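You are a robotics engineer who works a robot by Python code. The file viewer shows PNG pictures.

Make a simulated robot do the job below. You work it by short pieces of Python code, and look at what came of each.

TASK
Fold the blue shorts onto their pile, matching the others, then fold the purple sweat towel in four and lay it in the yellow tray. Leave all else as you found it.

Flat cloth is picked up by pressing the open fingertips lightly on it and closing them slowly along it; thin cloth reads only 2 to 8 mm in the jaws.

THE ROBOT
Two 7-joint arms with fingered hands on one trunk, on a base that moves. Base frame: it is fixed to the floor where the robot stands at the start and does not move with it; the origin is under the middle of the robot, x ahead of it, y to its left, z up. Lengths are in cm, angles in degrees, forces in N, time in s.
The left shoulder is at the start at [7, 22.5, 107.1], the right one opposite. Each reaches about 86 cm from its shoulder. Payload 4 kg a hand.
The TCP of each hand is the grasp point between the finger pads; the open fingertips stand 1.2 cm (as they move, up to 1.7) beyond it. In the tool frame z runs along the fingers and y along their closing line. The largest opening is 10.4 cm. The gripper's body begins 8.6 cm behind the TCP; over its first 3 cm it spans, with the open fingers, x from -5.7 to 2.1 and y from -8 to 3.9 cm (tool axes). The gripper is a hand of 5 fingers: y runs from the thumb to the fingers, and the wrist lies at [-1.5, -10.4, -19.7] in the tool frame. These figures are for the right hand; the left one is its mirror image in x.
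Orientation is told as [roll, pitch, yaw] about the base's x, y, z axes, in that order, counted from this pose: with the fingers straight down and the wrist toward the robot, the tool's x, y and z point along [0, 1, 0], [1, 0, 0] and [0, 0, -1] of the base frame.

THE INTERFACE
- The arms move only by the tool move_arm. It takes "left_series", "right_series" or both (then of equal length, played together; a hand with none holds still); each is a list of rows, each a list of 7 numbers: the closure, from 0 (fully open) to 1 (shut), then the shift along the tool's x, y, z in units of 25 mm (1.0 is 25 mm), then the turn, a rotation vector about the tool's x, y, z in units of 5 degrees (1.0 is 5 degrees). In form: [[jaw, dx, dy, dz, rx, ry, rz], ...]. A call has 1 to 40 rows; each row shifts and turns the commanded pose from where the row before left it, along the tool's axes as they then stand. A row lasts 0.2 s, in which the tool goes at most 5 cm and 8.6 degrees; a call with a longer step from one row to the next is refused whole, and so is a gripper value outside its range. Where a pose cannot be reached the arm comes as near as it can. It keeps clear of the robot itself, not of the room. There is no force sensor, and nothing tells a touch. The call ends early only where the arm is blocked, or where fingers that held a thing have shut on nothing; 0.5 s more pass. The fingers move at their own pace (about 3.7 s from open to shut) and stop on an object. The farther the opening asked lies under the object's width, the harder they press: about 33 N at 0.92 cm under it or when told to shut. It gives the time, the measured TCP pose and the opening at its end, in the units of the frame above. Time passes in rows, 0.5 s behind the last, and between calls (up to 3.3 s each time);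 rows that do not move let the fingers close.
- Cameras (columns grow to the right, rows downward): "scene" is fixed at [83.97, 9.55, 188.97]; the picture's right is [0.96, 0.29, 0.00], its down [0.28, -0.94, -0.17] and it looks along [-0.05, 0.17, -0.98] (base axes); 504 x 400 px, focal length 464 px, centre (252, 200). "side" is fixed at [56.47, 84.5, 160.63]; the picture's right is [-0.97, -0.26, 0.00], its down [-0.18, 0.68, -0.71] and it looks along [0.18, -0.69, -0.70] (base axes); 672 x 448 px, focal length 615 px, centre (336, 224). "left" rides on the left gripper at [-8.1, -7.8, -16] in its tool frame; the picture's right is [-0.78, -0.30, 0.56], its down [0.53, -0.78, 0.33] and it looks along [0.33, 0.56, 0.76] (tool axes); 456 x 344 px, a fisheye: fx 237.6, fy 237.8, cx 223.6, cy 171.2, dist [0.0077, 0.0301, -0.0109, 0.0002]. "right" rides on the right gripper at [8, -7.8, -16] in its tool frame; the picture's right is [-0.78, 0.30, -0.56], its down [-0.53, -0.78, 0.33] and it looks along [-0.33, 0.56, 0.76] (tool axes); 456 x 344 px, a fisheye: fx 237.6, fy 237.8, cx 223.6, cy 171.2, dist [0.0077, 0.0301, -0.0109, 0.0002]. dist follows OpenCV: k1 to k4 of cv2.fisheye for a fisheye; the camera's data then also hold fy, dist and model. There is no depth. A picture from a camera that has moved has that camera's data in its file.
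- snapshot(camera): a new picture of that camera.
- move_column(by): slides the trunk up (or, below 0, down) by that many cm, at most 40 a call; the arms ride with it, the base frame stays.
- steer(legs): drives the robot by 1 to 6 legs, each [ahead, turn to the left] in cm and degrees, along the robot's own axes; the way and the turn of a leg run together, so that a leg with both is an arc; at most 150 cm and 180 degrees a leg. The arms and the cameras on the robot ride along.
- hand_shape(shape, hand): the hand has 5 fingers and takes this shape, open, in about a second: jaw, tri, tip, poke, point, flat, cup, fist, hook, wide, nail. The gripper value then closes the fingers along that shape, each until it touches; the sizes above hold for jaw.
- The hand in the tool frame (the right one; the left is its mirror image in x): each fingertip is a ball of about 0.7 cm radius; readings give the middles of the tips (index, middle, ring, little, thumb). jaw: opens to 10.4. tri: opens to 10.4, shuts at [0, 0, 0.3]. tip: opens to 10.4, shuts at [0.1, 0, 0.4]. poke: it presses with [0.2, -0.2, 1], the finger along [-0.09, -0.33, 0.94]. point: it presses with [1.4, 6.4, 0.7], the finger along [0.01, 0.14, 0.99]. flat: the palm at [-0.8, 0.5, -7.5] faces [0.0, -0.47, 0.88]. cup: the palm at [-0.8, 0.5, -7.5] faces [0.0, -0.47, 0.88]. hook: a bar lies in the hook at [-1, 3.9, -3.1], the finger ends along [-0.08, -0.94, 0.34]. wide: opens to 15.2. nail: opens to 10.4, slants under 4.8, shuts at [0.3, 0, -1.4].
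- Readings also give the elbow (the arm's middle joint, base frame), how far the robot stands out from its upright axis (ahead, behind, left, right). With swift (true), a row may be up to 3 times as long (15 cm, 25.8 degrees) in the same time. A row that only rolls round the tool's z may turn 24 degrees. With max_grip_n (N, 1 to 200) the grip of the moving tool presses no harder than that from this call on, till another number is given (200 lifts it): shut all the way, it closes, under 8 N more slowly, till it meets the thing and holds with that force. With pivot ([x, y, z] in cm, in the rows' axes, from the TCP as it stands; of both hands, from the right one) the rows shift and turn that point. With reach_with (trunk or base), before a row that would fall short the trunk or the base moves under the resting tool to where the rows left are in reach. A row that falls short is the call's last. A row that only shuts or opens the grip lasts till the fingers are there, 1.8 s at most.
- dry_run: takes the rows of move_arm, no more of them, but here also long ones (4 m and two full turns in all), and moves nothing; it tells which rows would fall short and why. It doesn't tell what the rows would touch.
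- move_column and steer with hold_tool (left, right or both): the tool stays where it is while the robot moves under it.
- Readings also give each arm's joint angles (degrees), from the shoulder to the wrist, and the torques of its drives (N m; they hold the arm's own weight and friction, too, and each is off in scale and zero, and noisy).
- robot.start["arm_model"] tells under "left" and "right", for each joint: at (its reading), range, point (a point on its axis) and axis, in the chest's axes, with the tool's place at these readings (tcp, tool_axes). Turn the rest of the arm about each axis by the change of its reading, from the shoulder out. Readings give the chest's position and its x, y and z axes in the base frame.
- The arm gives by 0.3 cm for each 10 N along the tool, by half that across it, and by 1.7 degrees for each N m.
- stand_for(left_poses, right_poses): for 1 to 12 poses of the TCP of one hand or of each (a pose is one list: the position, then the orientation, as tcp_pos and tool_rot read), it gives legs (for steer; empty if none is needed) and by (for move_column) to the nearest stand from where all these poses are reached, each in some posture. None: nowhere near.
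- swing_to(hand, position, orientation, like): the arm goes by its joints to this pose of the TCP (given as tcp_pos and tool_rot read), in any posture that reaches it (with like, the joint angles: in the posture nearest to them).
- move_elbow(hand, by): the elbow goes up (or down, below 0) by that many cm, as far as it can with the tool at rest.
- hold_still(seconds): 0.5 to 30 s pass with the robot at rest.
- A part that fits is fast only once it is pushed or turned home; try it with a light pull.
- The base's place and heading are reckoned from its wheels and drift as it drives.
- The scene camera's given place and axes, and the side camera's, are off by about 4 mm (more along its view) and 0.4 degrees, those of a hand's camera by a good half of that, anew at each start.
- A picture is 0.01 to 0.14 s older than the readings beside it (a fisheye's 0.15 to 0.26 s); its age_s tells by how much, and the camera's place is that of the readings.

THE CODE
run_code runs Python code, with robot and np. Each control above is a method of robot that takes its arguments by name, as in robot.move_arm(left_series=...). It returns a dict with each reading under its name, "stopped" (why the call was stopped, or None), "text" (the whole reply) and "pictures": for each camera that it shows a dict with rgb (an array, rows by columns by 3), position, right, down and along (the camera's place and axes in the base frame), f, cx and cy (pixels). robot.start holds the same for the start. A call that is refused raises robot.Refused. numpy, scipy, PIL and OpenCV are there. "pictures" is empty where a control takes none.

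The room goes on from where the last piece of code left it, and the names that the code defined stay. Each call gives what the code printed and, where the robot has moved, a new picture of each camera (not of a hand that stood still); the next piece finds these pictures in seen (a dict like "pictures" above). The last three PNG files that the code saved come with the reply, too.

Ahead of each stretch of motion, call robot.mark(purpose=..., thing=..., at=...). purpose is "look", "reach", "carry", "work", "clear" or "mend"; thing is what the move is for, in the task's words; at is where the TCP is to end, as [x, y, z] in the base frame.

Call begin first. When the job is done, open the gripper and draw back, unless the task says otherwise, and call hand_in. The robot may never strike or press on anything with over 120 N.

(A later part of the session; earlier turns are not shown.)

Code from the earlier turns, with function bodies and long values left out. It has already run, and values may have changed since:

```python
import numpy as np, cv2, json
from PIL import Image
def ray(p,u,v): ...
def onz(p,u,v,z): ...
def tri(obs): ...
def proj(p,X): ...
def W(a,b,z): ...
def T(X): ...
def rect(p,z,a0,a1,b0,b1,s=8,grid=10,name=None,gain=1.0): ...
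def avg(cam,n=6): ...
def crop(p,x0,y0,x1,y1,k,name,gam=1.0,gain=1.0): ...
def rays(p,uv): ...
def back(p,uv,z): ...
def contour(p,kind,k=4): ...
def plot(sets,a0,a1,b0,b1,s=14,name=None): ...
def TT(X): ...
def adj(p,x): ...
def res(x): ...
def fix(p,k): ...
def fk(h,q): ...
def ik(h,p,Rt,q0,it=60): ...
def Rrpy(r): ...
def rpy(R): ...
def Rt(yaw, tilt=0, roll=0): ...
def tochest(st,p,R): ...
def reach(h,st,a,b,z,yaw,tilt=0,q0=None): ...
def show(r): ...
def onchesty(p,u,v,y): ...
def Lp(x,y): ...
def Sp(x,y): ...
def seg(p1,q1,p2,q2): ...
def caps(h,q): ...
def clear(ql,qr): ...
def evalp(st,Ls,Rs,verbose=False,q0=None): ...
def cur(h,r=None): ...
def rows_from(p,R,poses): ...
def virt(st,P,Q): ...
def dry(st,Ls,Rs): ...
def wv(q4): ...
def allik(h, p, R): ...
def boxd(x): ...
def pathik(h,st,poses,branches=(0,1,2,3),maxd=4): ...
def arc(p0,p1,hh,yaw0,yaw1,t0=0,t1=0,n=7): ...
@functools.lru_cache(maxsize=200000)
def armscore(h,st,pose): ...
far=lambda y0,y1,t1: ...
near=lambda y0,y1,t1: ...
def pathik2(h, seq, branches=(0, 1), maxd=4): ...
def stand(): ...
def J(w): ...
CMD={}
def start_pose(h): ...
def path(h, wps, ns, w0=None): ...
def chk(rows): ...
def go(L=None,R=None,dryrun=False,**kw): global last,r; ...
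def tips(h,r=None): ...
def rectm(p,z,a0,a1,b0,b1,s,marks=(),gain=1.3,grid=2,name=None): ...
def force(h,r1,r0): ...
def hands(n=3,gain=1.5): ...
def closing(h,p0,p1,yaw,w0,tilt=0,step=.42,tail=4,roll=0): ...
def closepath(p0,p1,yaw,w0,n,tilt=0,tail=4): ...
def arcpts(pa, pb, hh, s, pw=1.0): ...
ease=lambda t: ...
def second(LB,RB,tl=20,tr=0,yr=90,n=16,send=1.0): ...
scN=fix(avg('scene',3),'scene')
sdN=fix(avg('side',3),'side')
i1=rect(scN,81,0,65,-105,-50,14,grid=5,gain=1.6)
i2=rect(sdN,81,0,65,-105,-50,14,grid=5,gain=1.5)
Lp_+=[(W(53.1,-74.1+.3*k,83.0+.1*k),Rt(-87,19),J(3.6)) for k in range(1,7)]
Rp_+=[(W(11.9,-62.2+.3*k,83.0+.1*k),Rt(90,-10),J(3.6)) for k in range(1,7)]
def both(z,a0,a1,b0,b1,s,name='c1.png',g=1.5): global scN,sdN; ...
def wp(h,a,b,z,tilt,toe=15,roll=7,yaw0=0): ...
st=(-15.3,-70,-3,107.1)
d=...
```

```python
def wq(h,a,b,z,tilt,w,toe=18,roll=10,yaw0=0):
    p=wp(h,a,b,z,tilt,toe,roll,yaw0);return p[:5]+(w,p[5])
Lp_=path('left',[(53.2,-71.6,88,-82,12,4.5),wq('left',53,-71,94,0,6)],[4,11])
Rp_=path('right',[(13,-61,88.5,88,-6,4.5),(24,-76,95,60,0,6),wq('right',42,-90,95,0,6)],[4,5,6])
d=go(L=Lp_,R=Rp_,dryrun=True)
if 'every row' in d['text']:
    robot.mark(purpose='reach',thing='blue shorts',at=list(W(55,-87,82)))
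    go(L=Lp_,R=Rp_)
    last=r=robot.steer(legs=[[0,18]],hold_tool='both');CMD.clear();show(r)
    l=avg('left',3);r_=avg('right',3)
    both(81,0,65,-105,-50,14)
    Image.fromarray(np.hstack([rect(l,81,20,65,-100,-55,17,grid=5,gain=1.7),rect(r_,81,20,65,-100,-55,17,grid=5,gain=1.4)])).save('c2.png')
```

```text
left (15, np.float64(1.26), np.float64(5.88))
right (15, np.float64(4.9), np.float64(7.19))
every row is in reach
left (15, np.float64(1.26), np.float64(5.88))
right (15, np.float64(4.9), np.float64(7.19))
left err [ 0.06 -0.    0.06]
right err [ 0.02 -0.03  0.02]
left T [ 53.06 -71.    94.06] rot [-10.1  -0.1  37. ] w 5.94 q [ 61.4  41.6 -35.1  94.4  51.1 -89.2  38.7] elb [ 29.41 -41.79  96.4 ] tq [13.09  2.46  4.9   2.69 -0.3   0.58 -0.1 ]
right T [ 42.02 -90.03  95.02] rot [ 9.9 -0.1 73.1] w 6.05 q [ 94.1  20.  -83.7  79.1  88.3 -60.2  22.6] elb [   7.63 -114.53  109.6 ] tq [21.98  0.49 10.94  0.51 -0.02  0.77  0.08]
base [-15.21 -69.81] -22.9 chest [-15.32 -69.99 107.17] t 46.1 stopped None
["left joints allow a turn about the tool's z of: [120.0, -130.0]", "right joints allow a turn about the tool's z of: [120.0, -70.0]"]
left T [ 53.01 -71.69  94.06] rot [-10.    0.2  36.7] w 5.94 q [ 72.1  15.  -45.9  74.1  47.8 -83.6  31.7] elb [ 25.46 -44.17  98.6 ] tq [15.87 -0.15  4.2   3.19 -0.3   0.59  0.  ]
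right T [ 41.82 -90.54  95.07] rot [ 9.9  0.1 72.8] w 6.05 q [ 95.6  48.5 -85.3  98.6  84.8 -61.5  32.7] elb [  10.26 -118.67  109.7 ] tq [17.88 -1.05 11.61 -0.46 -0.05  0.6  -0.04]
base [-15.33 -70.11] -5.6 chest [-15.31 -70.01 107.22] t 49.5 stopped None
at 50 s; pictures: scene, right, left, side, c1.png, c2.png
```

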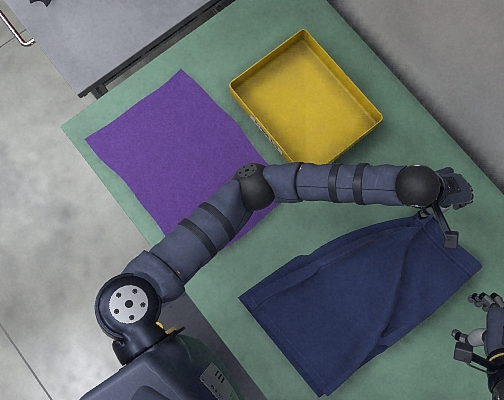

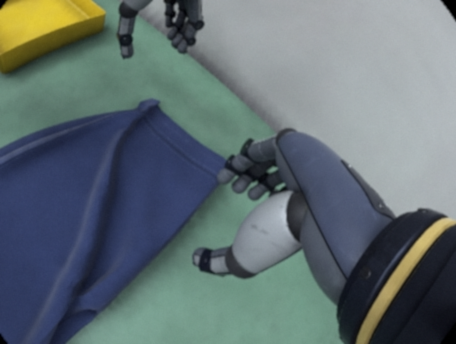

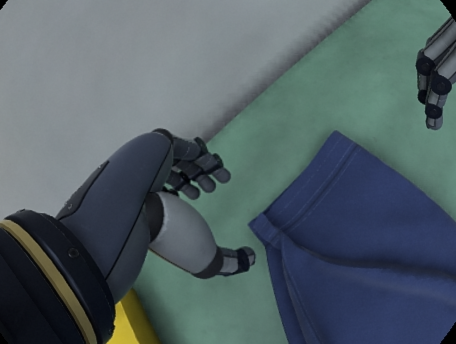

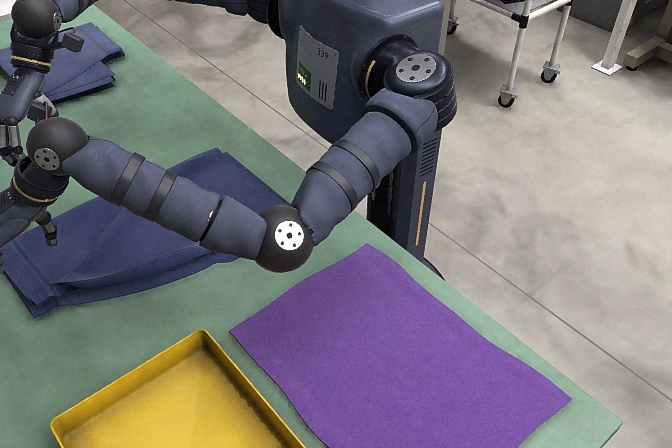

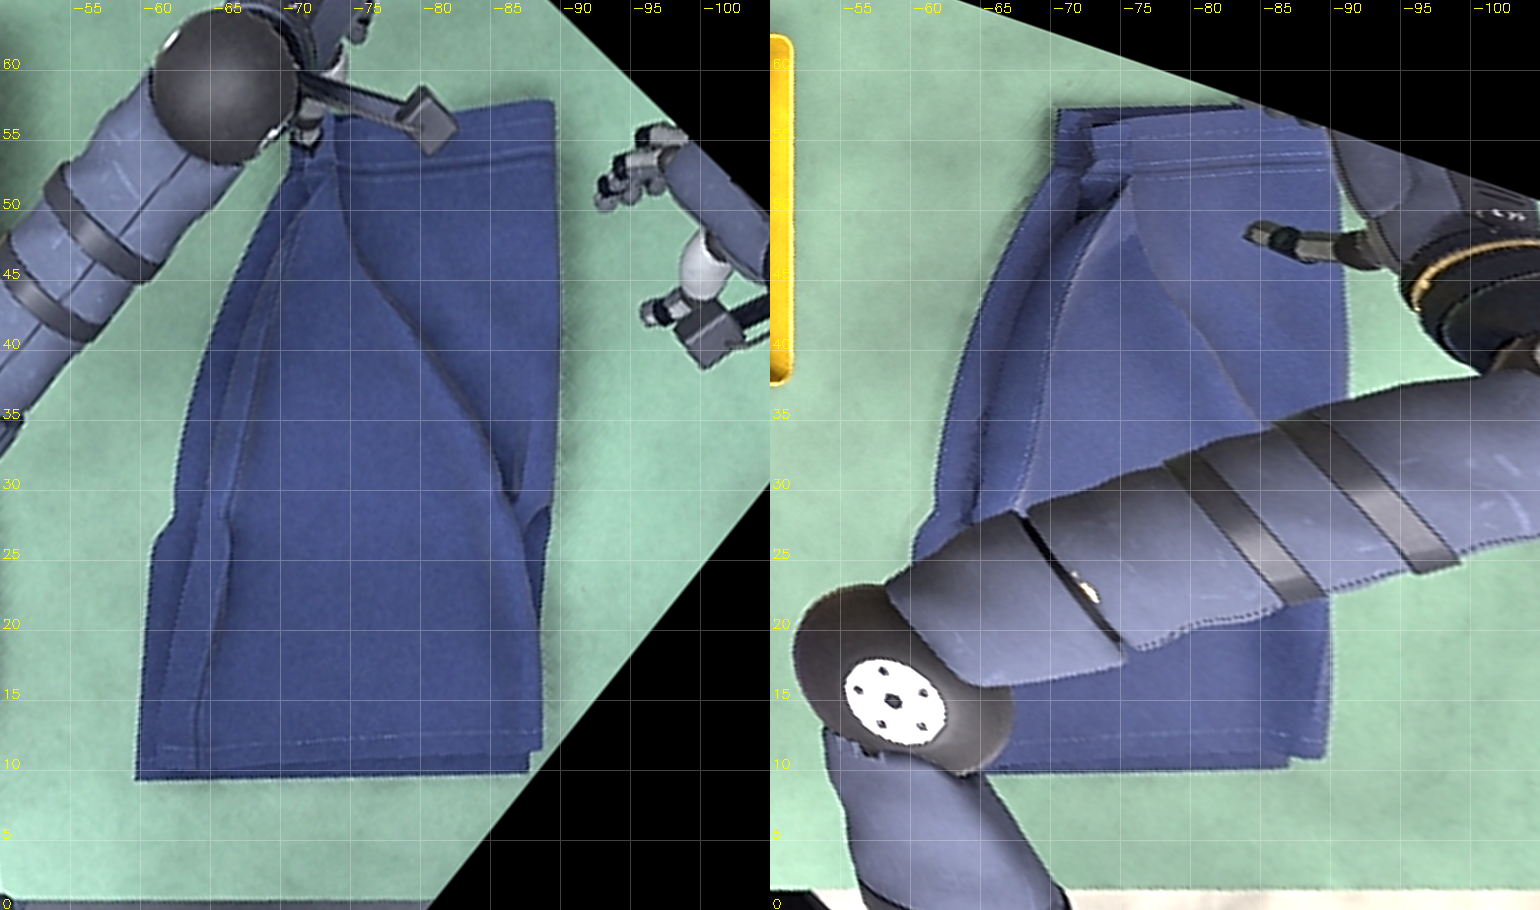

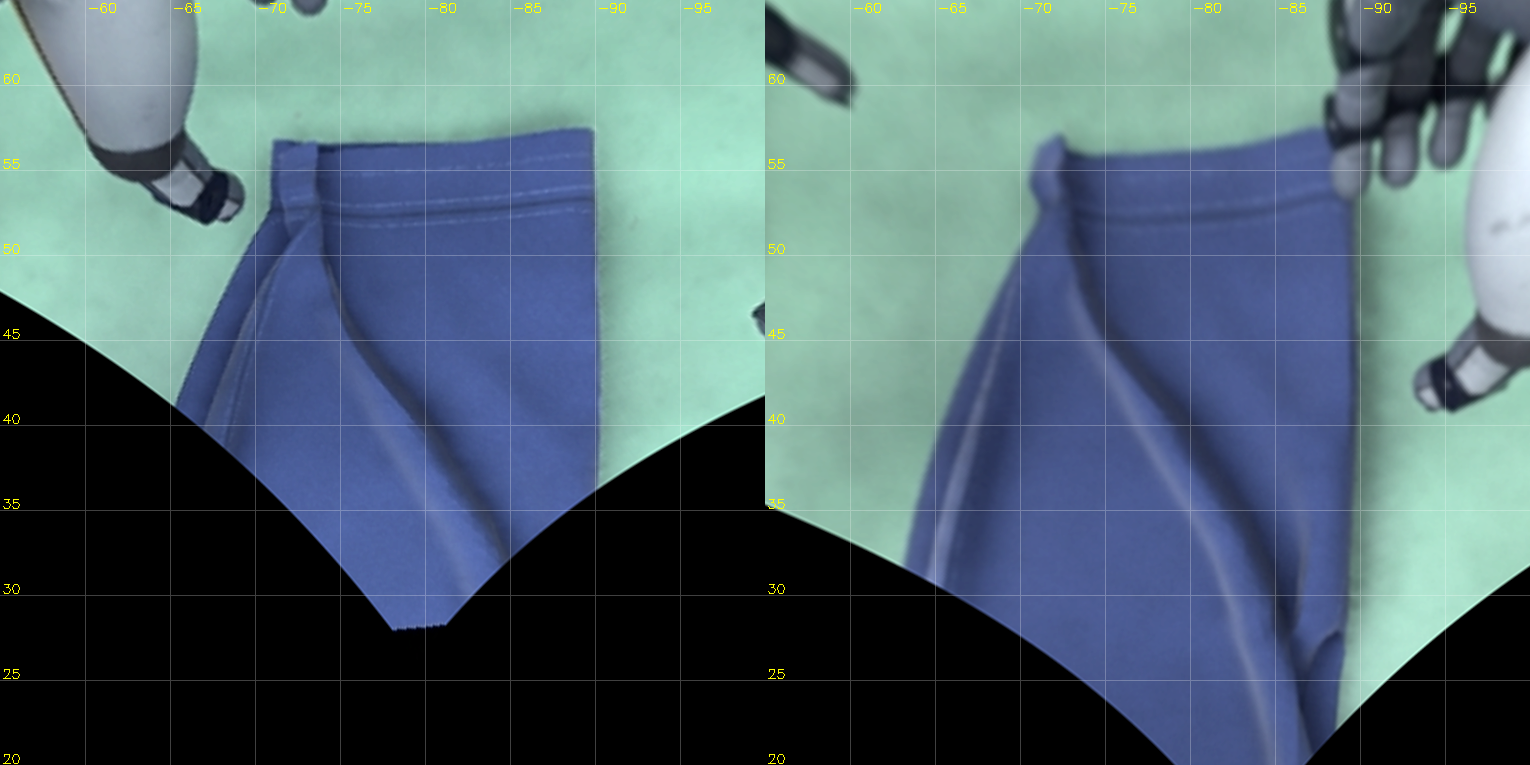

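```python
K=dict(toe=15,roll=11)
Lp_=path('left',[wq('left',54.1,-74.2,84,-5,6,**K),wq('left',54.1,-74.2,81.4,-5,6,**K)],[8,5],6)
Rp_=path('right',[wq('right',53.5,-87.2,88,-3,6,**K),wq('right',54.5,-86.4,84,-4,6,**K),wq('right',54.5,-86.4,81.35,-4,6,**K)],[5,3,5],6)
d=go(L=Lp_,R=Rp_,dryrun=True);r0=last
if 'every row' in d['text']:
    robot.mark(purpose='reach',thing='blue shorts',at=list(Rp_[-1][0]))
    go(L=Lp_,R=Rp_)
    for h in['left','right']:print(r0[h+'_fingertips']);print(last[h+'_fingertips']);print(tips(h)-[0,0,.7])
    l,r_=hands()
```

```text
left (13, np.float64(1.75), np.float64(0.76))
right (13, np.float64(3.82), np.float64(0.81))
every row is in reach
left (13, np.float64(1.75), np.float64(0.76))
right (13, np.float64(3.82), np.float64(0.81))
left err [ 0.01 -0.02  0.34]
right err [ 0.05 -0.06  0.34]
left T [ 54.11 -74.22  81.74] rot [-11.    4.6  40.2] w 5.94 q [ 64.    9.7 -49.2  63.4  42.  -73.3  32.8] elb [ 24.13 -47.16  94.  ] tq [13.1   0.01  2.68  3.45 -0.09  0.2   0.01]
right T [ 54.55 -86.46  81.69] rot [10.8  3.3 70. ] w 6.07 q [ 82.6  23.3 -86.8  58.3  84.6 -51.6  18.2] elb [  19.06 -107.32  103.3 ] tq [20.12 -0.27  8.25  1.22  0.36  0.2  -0.04]
base [-15.33 -70.11] -5.6 chest [-15.42 -69.99 107.2 ] t 52.6 stopped None
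["left joints allow a turn about the tool's z of: [60.0, -70.0]", "right joints allow a turn about the tool's z of: [80.0, -40.0]"]
[[-0.65, 3.76, 0.38], [1.11, 3.71, 0.43], [2.84, 3.82, 0.02], [4.33, 3.91, -1.16], [-0.01, -3.75, 0.33]]
[[-0.65, 3.76, 0.38], [1.11, 3.71, 0.43], [2.84, 3.82, 0.02], [4.33, 3.91, -1.16], [-0.01, -3.75, 0.33]]
[[ 57.53 -75.88  80.49]
 [ 57.89 -74.2   80.11]
 [ 58.46 -72.51  80.17]
 [ 59.05 -70.92  81.04]
 [ 50.45 -73.32  81.02]]
[[0.6, 3.72, 0.37], [-1.1, 3.69, 0.42], [-2.83, 3.76, 0.03], [-4.23, 3.84, -1.2], [-0.04, -3.76, 0.27]]
[[0.6, 3.72, 0.37], [-1.1, 3.69, 0.42], [-2.83, 3.76, 0.03], [-4.23, 3.84, -1.2], [-0.04, -3.76, 0.27]]
[[ 57.96 -84.88  80.53]
 [ 58.33 -86.5   80.16]
 [ 58.86 -88.19  80.21]
 [ 59.4  -89.71  81.15]
 [ 50.9  -87.41  80.93]]
at 53 s; pictures: scene, right, left, side, hands.png
```

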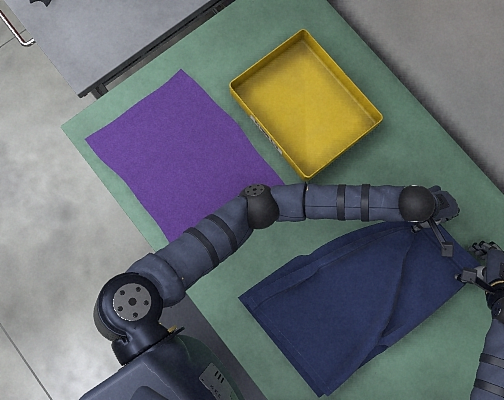

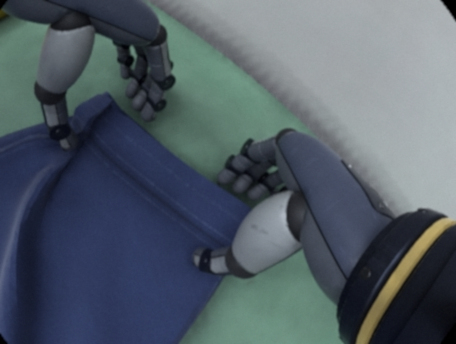

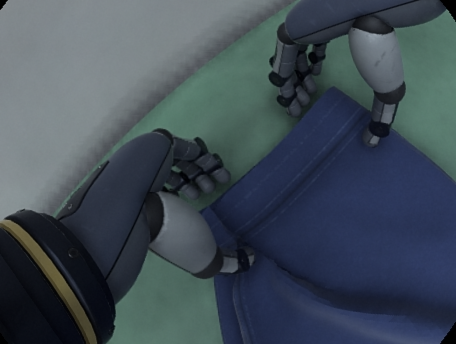

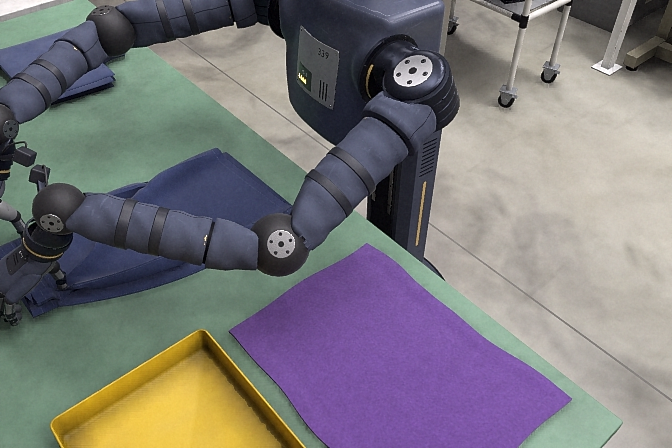

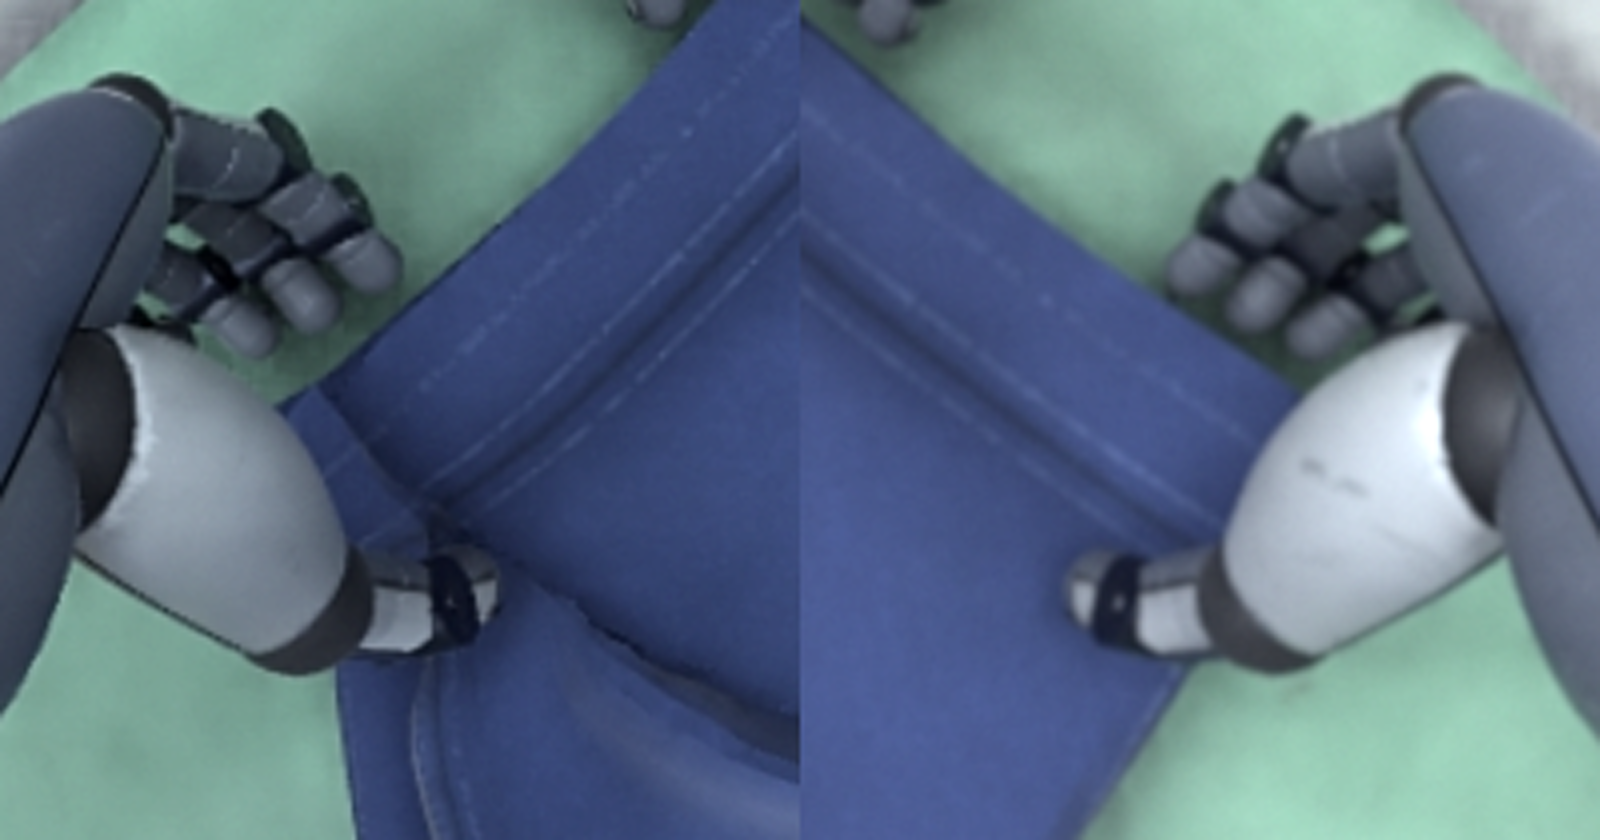

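```python
ZT=80.13
def scoop(p0,yaw,roll,tilt0,tilt1,w0,shift,n,z,tail=4,pre=2,w1=1.8):
    # p0: TCP (a,b); the TCP moves by `shift` along the tool's y while the fingers close
    p0=np.array(p0,float);dy=np.array([np.cos(np.radians(yaw)),np.sin(np.radians(yaw))]);out=[]
    for k in range(pre): out.append((W(*p0,z),Rt(yaw,tilt0,roll),J(w0)))
    for w in np.linspace(w0,w1,n+1)[1:]:
        s=(w0-w)/(w0-.8);out.append((W(*(p0+dy*shift*s),z),Rt(yaw,tilt0+(tilt1-tilt0)*s,roll),J(w)))
    for k in range(tail):
        s=min(1,(w0-w1+.5*(k+1))/(w0-.8));out.append((W(*(p0+dy*shift*s),z),Rt(yaw,tilt0+(tilt1-tilt0)*s,roll),1.0))
    return out
Lp_=scoop((54.1,-74.2),-15,-11,-1.5,-3,6,-2.3,10,81.15);Rp_=scoop((54.5,-86.4),15,11,-1,-3,6,-2.3,10,81.12)
robot.mark(purpose='reach',thing='blue shorts',at=list(Rp_[-1][0]))
go(L=Lp_,R=Rp_)
for h in['left','right']:print(last[h+'_fingertips']);print(tips(h)-[0,0,.7])
l,r_=hands()
```

```text
left (16, np.float64(0.25), np.float64(3.5))
right (16, np.float64(0.23), np.float64(3.0))
left err [ 0.   -0.22  0.34]
right err [-0.04  0.17  0.33]
left T [ 51.88 -73.82  81.49] rot [-10.8   2.6  40.2] w 1.06 q [ 60.2  13.2 -49.4  73.5  39.6 -74.7  37. ] elb [ 23.15 -45.05  92.2 ] tq [12.8   1.69  2.91  2.21 -0.6  -0.39 -0.21]
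right T [ 52.24 -86.83  81.45] rot [11.   2.6 70.3] w 0.95 q [ 83.   28.4 -89.1  67.8  82.4 -49.7  23.8] elb [  17.66 -109.87  103.6 ] tq [19.8   3.01  7.75  0.39 -0.19 -0.24 -0.08]
base [-15.33 -70.11] -5.6 chest [-15.4  -69.99 107.22] t 56.3 stopped None
["left joints allow a turn about the tool's z of: [80.0, -80.0]", "right joints allow a turn about the tool's z of: [100.0, -50.0]"]
[[-0.22, 1.46, 0.38], [1.16, 1.43, 0.29], [2.85, 0.95, 0.03], [4.2, 1.09, -1.11], [-0.09, 0.2, -0.34]]
[[ 53.2  -74.48  80.39]
 [ 53.52 -73.14  80.22]
 [ 53.5  -71.36  80.18]
 [ 54.07 -69.92  81.04]
 [ 52.08 -73.9   81.13]]
[[0.34, 1.33, 0.28], [-1.08, 0.89, 0.1], [-2.67, 1.02, 0.05], [-4.27, 1.16, -1.21], [-0.02, 0.43, -0.35]]
[[ 53.41 -86.11  80.48]
 [ 53.35 -87.6   80.41]
 [ 53.88 -89.09  80.15]
 [ 54.52 -90.79  81.07]
 [ 52.69 -86.79  81.07]]
at 56 s; pictures: scene, right, left, side, hands.png
```

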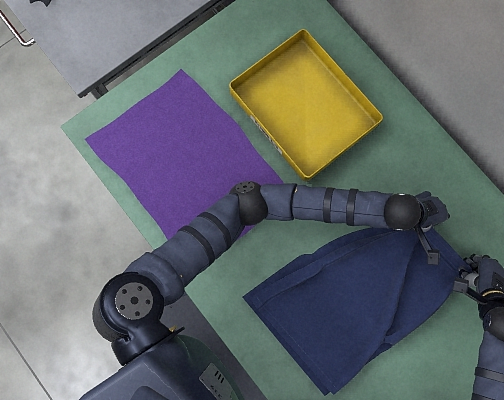

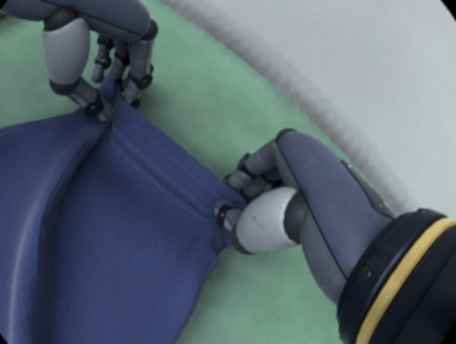

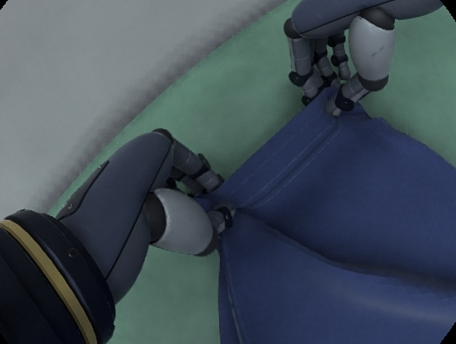

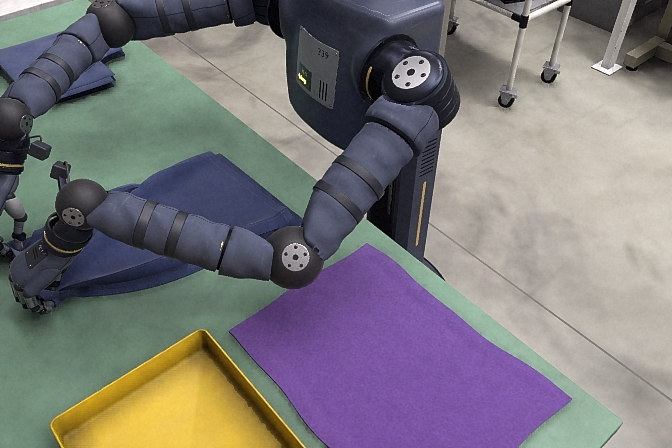

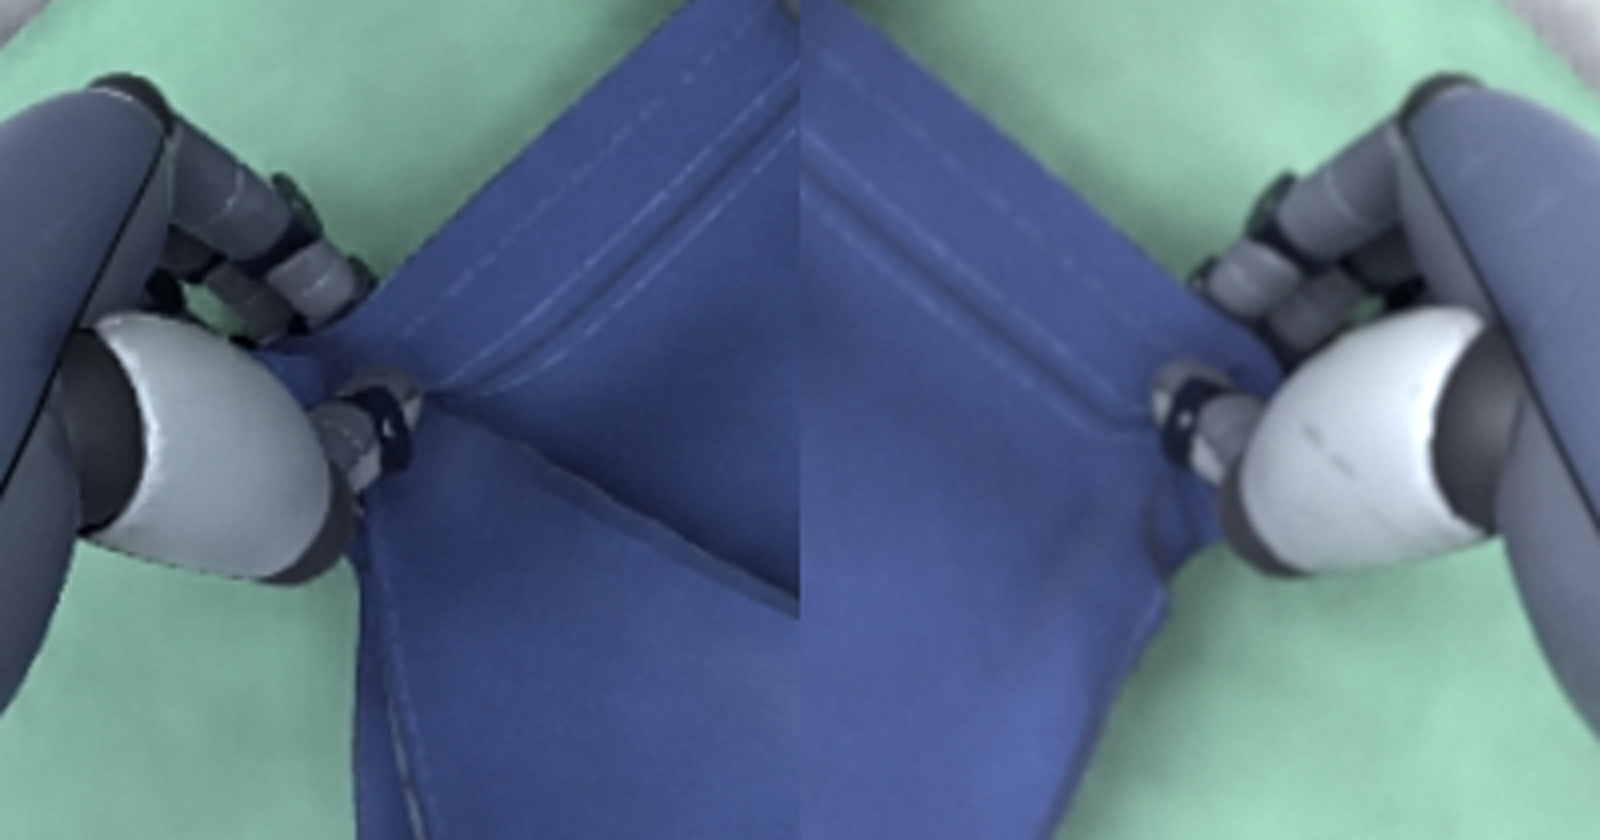

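```python
Lp_=path('left',[wq('left',51.3,-73.9,85,-2,0,**K),wq('left',45,-73.9,98,0,0,**K)],[4,7])
Rp_=path('right',[wq('right',51.6,-86.7,85,-2,0,**K),wq('right',45.3,-86.7,98,0,0,**K)],[4,7])
d=go(L=Lp_,R=Rp_,dryrun=True)
if 'every row' in d['text']:
    robot.mark(purpose='carry',thing='blue shorts',at=list(Rp_[-1][0]))
    go(L=Lp_,R=Rp_)
    l,r_=hands()
    sdN=fix(avg('side',3),'side');crop(sdN,0,60,330,340,4,'c1.png',.8,1.4)
```

```text
left (11, np.float64(2.71), np.float64(0.29))
right (11, np.float64(2.69), np.float64(0.29))
every row is in reach
left (11, np.float64(2.71), np.float64(0.29))
right (11, np.float64(2.69), np.float64(0.29))
left err [-0.12 -0.05  0.03]
right err [-0.13 -0.04  0.01]
left T [ 44.88 -73.95  98.03] rot [-10.7   0.2  40.3] w 0.57 q [ 71.4  15.2 -45.   92.8  45.8 -96.9  47.7] elb [ 25.4  -44.09  98.3 ] tq [14.92 -0.57  4.3   2.11 -0.44  0.55 -0.05]
right T [ 45.17 -86.74  98.01] rot [11.2  0.1 70. ] w 0.42 q [ 97.8  39.3 -84.1  90.   84.8 -64.1  36.4] elb [  13.88 -114.94  111.1 ] tq [19.55 -1.43 12.29  0.01 -0.03  0.54 -0.05]
base [-15.34 -70.11] -5.6 chest [-15.33 -70.   107.25] t 59.0 stopped None
["left joints allow a turn about the tool's z of: [120.0, -110.0]", "right joints allow a turn about the tool's z of: [130.0, -100.0]"]
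at 60 s; pictures: scene, right, left, side, hands.png, c1.png
```

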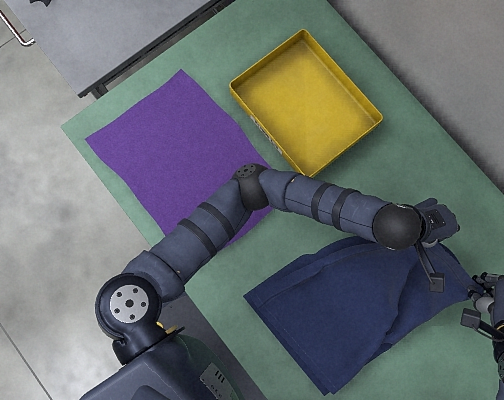

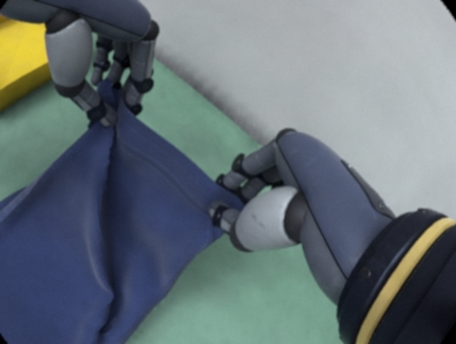

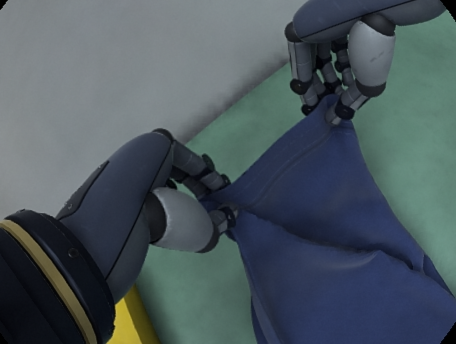

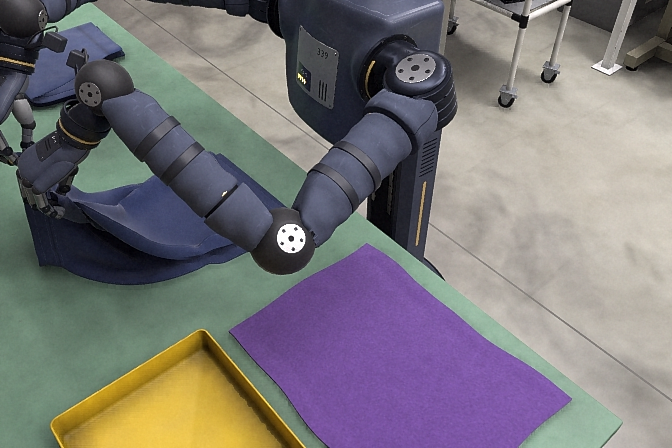

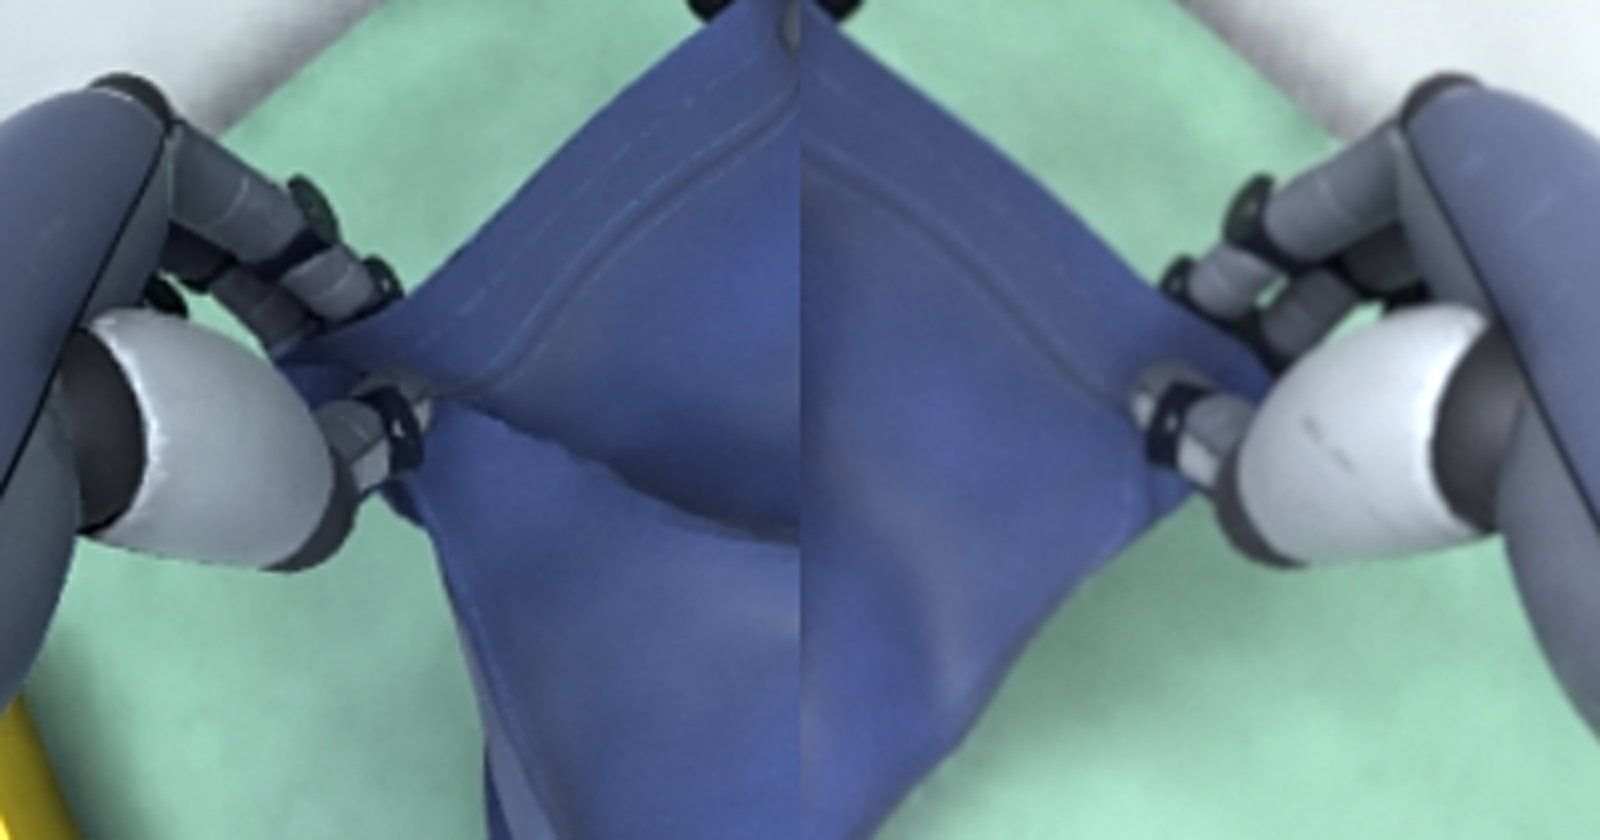

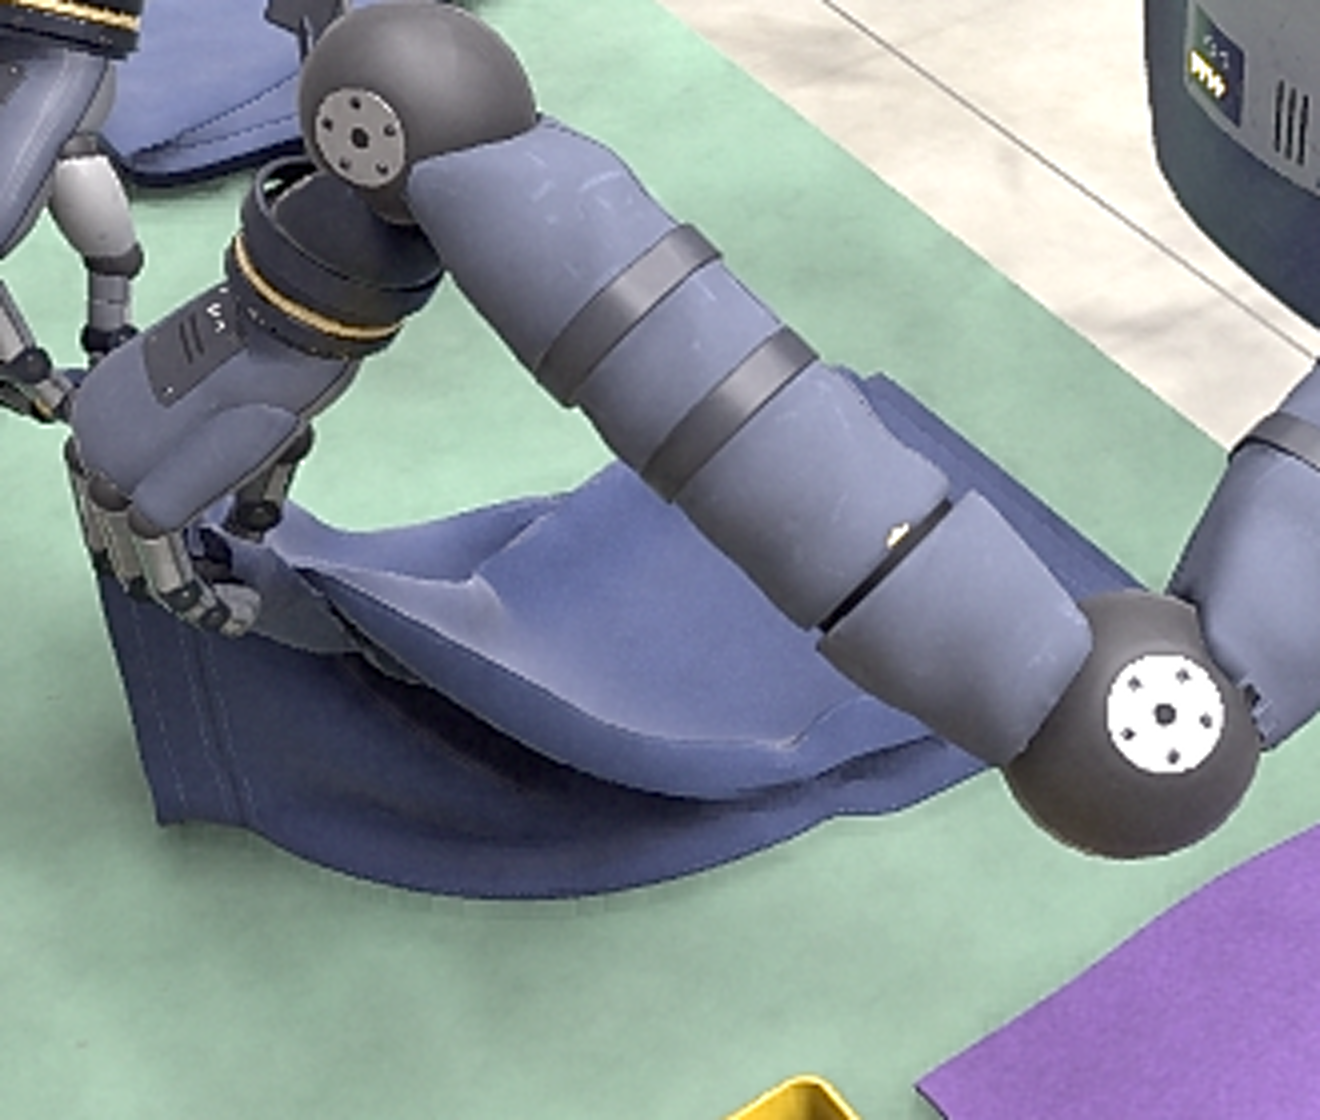

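```python
scN=fix(avg('scene',3),'scene')
crop(scN,300,180,504,400,6,'c1.png',.8,1.6)
for z in[80.5,82,84,86]:
    print(z,T(onz(sdN,160/4,825/4+60,z)),T(onz(sdN,245/4,828/4+60,z)),T(onz(sdN,500/4,897/4+60,z)),T(onz(sdN,835/4,815/4+60,z)))
crop(l,180,60,456,344,4,'c2.png',.8,1.7)
both(81,0,65,-105,-50,14,'c3.png')
```

```text
80.5 [ 52.14 -81.4   80.5 ] [ 49.4  -78.83  80.5 ] [ 42.76 -68.08  80.5 ] [ 29.51 -62.88  80.5 ]
82 [ 52.26 -79.75  82.  ] [ 49.57 -77.24  82.  ] [ 43.06 -66.68  82.  ] [ 30.06 -61.58  82.  ]
84 [ 52.43 -77.56  84.  ] [ 49.81 -75.11  84.  ] [ 43.47 -64.83  84.  ] [ 30.79 -59.86  84.  ]
86 [ 52.6  -75.37  86.  ] [ 50.05 -72.99  86.  ] [ 43.87 -62.97  86.  ] [ 31.53 -58.13  86.  ]
at 60 s; pictures: c1.png, c2.png, c3.png
```

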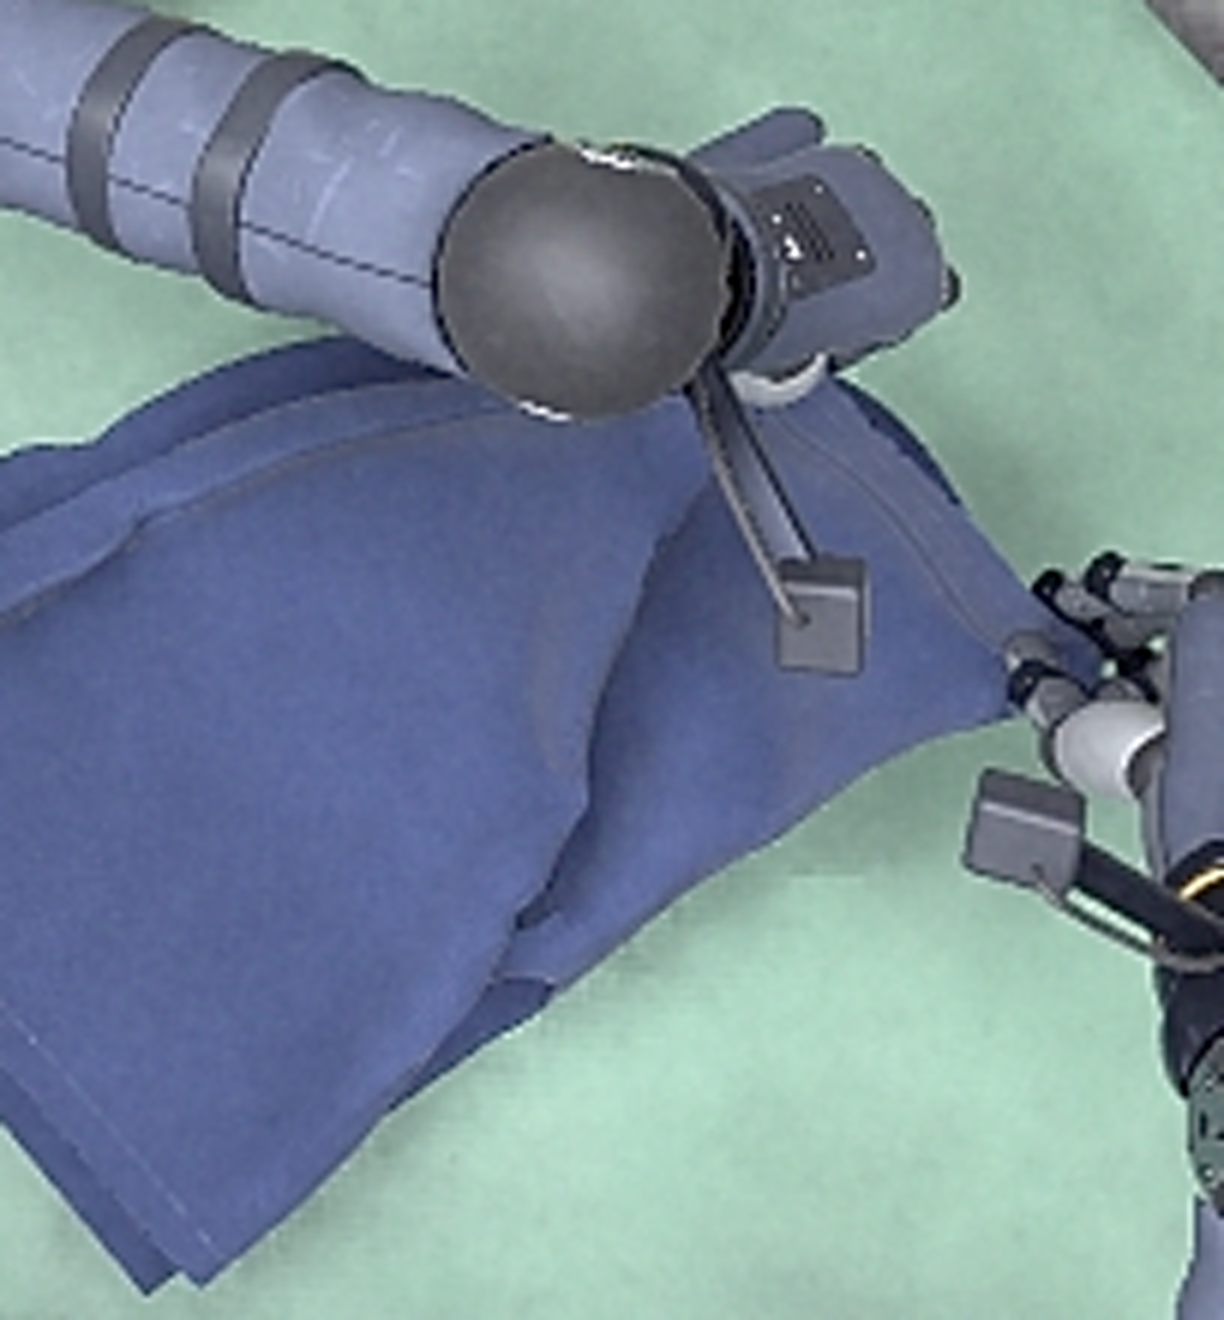

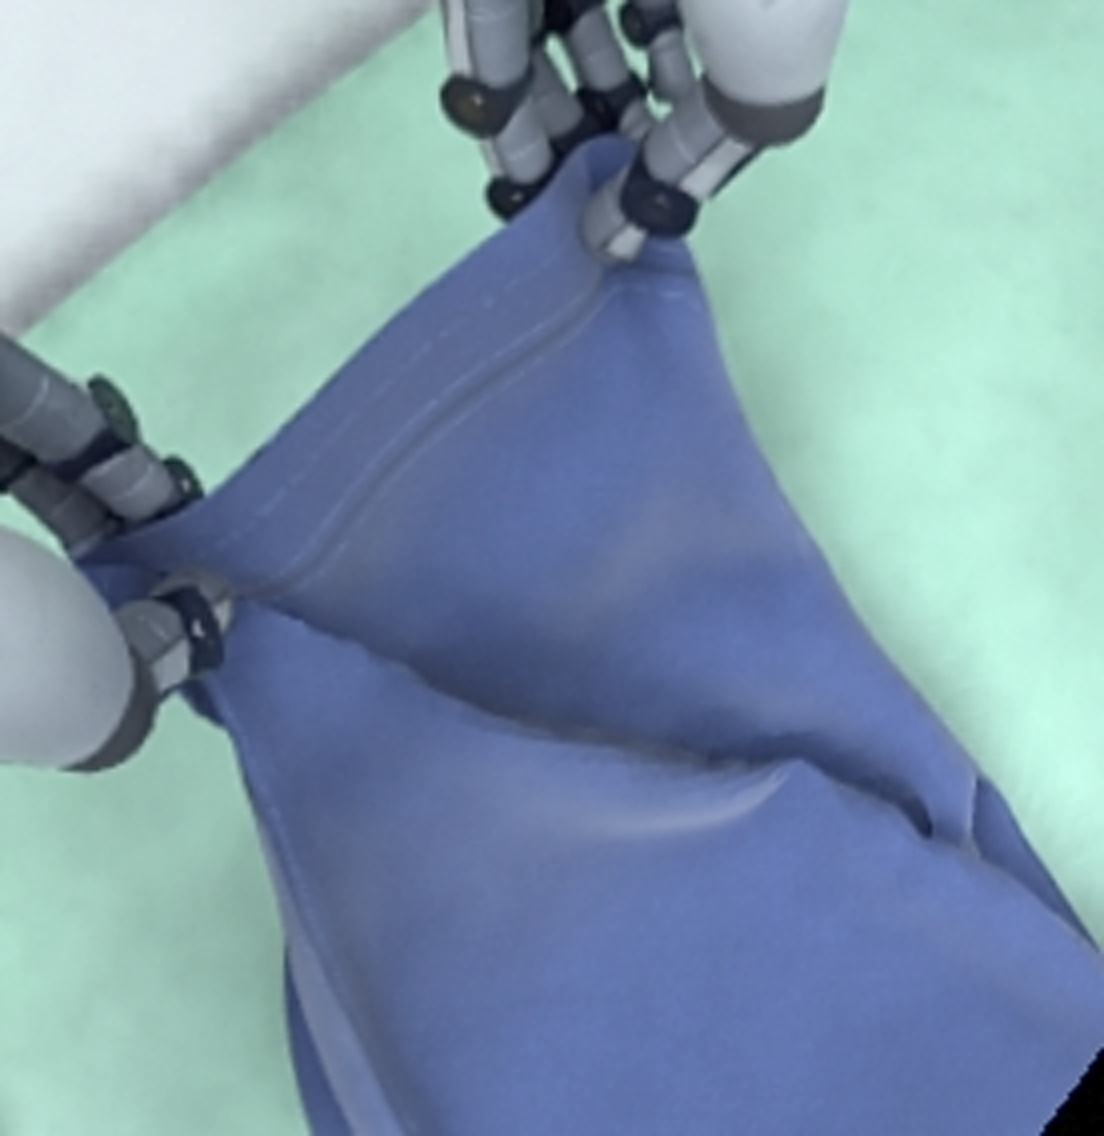

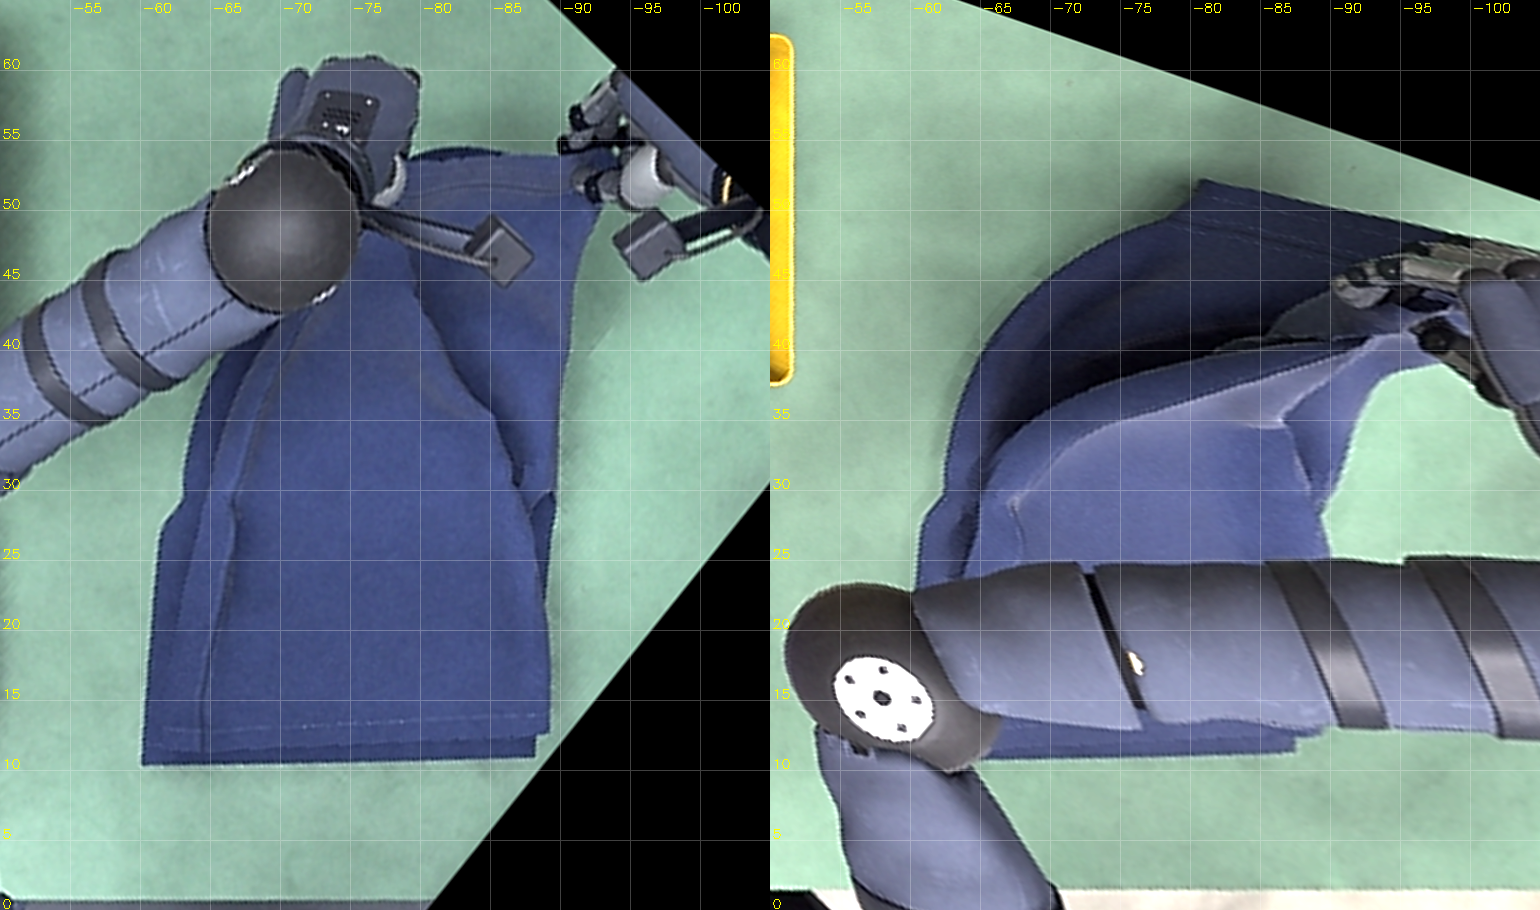

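```python
Lp_=path('left',[wq('left',51.6,-74.0,85.0,0,0,**K)],[9])
Rp_=path('right',[wq('right',51.6,-86.6,86.5,0,0,**K)],[9])
d=go(L=Lp_,R=Rp_,dryrun=True)
if 'every row' in d['text']:
    robot.mark(purpose='mend',thing='blue shorts',at=list(Lp_[-1][0]))
    go(L=Lp_,R=Rp_)
    l,r_=hands()
    both(81,35,65,-100,-60,19,'c2.png');crop(sdN,0,200,180,340,7,'c1.png',.8,1.6)
```

```text
left (9, np.float64(1.62), np.float64(0.0))
right (9, np.float64(1.46), np.float64(0.0))
every row is in reach
left (9, np.float64(1.62), np.float64(0.0))
right (9, np.float64(1.46), np.float64(0.0))
left err [ 0.03 -0.02 -0.02]
right err [-0.05  0.02 -0.02]
left T [ 51.63 -74.02  84.98] rot [-11.   -0.1  40.2] w 0.57 q [ 62.1  14.5 -49.3  78.1  39.5 -76.7  39.3] elb [ 23.55 -44.4   93.29] tq [14.71  0.05  4.26  4.06 -0.43  0.48  0.01]
right T [ 51.55 -86.58  86.48] rot [10.8  0.  70.2] w 0.42 q [ 87.6  31.6 -89.   74.5  81.5 -51.4  28.3] elb [  16.89 -111.38  106.1 ] tq [22.17  1.17 11.04  1.46 -0.02  0.72  0.  ]
base [-15.33 -70.11] -5.6 chest [-15.3  -70.01 107.25] t 62.3 stopped None
["left joints allow a turn about the tool's z of: [80.0, -90.0]", "right joints allow a turn about the tool's z of: [110.0, -60.0]"]
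at 62 s; pictures: scene, right, left, side, hands.png, c2.png, c1.png
```

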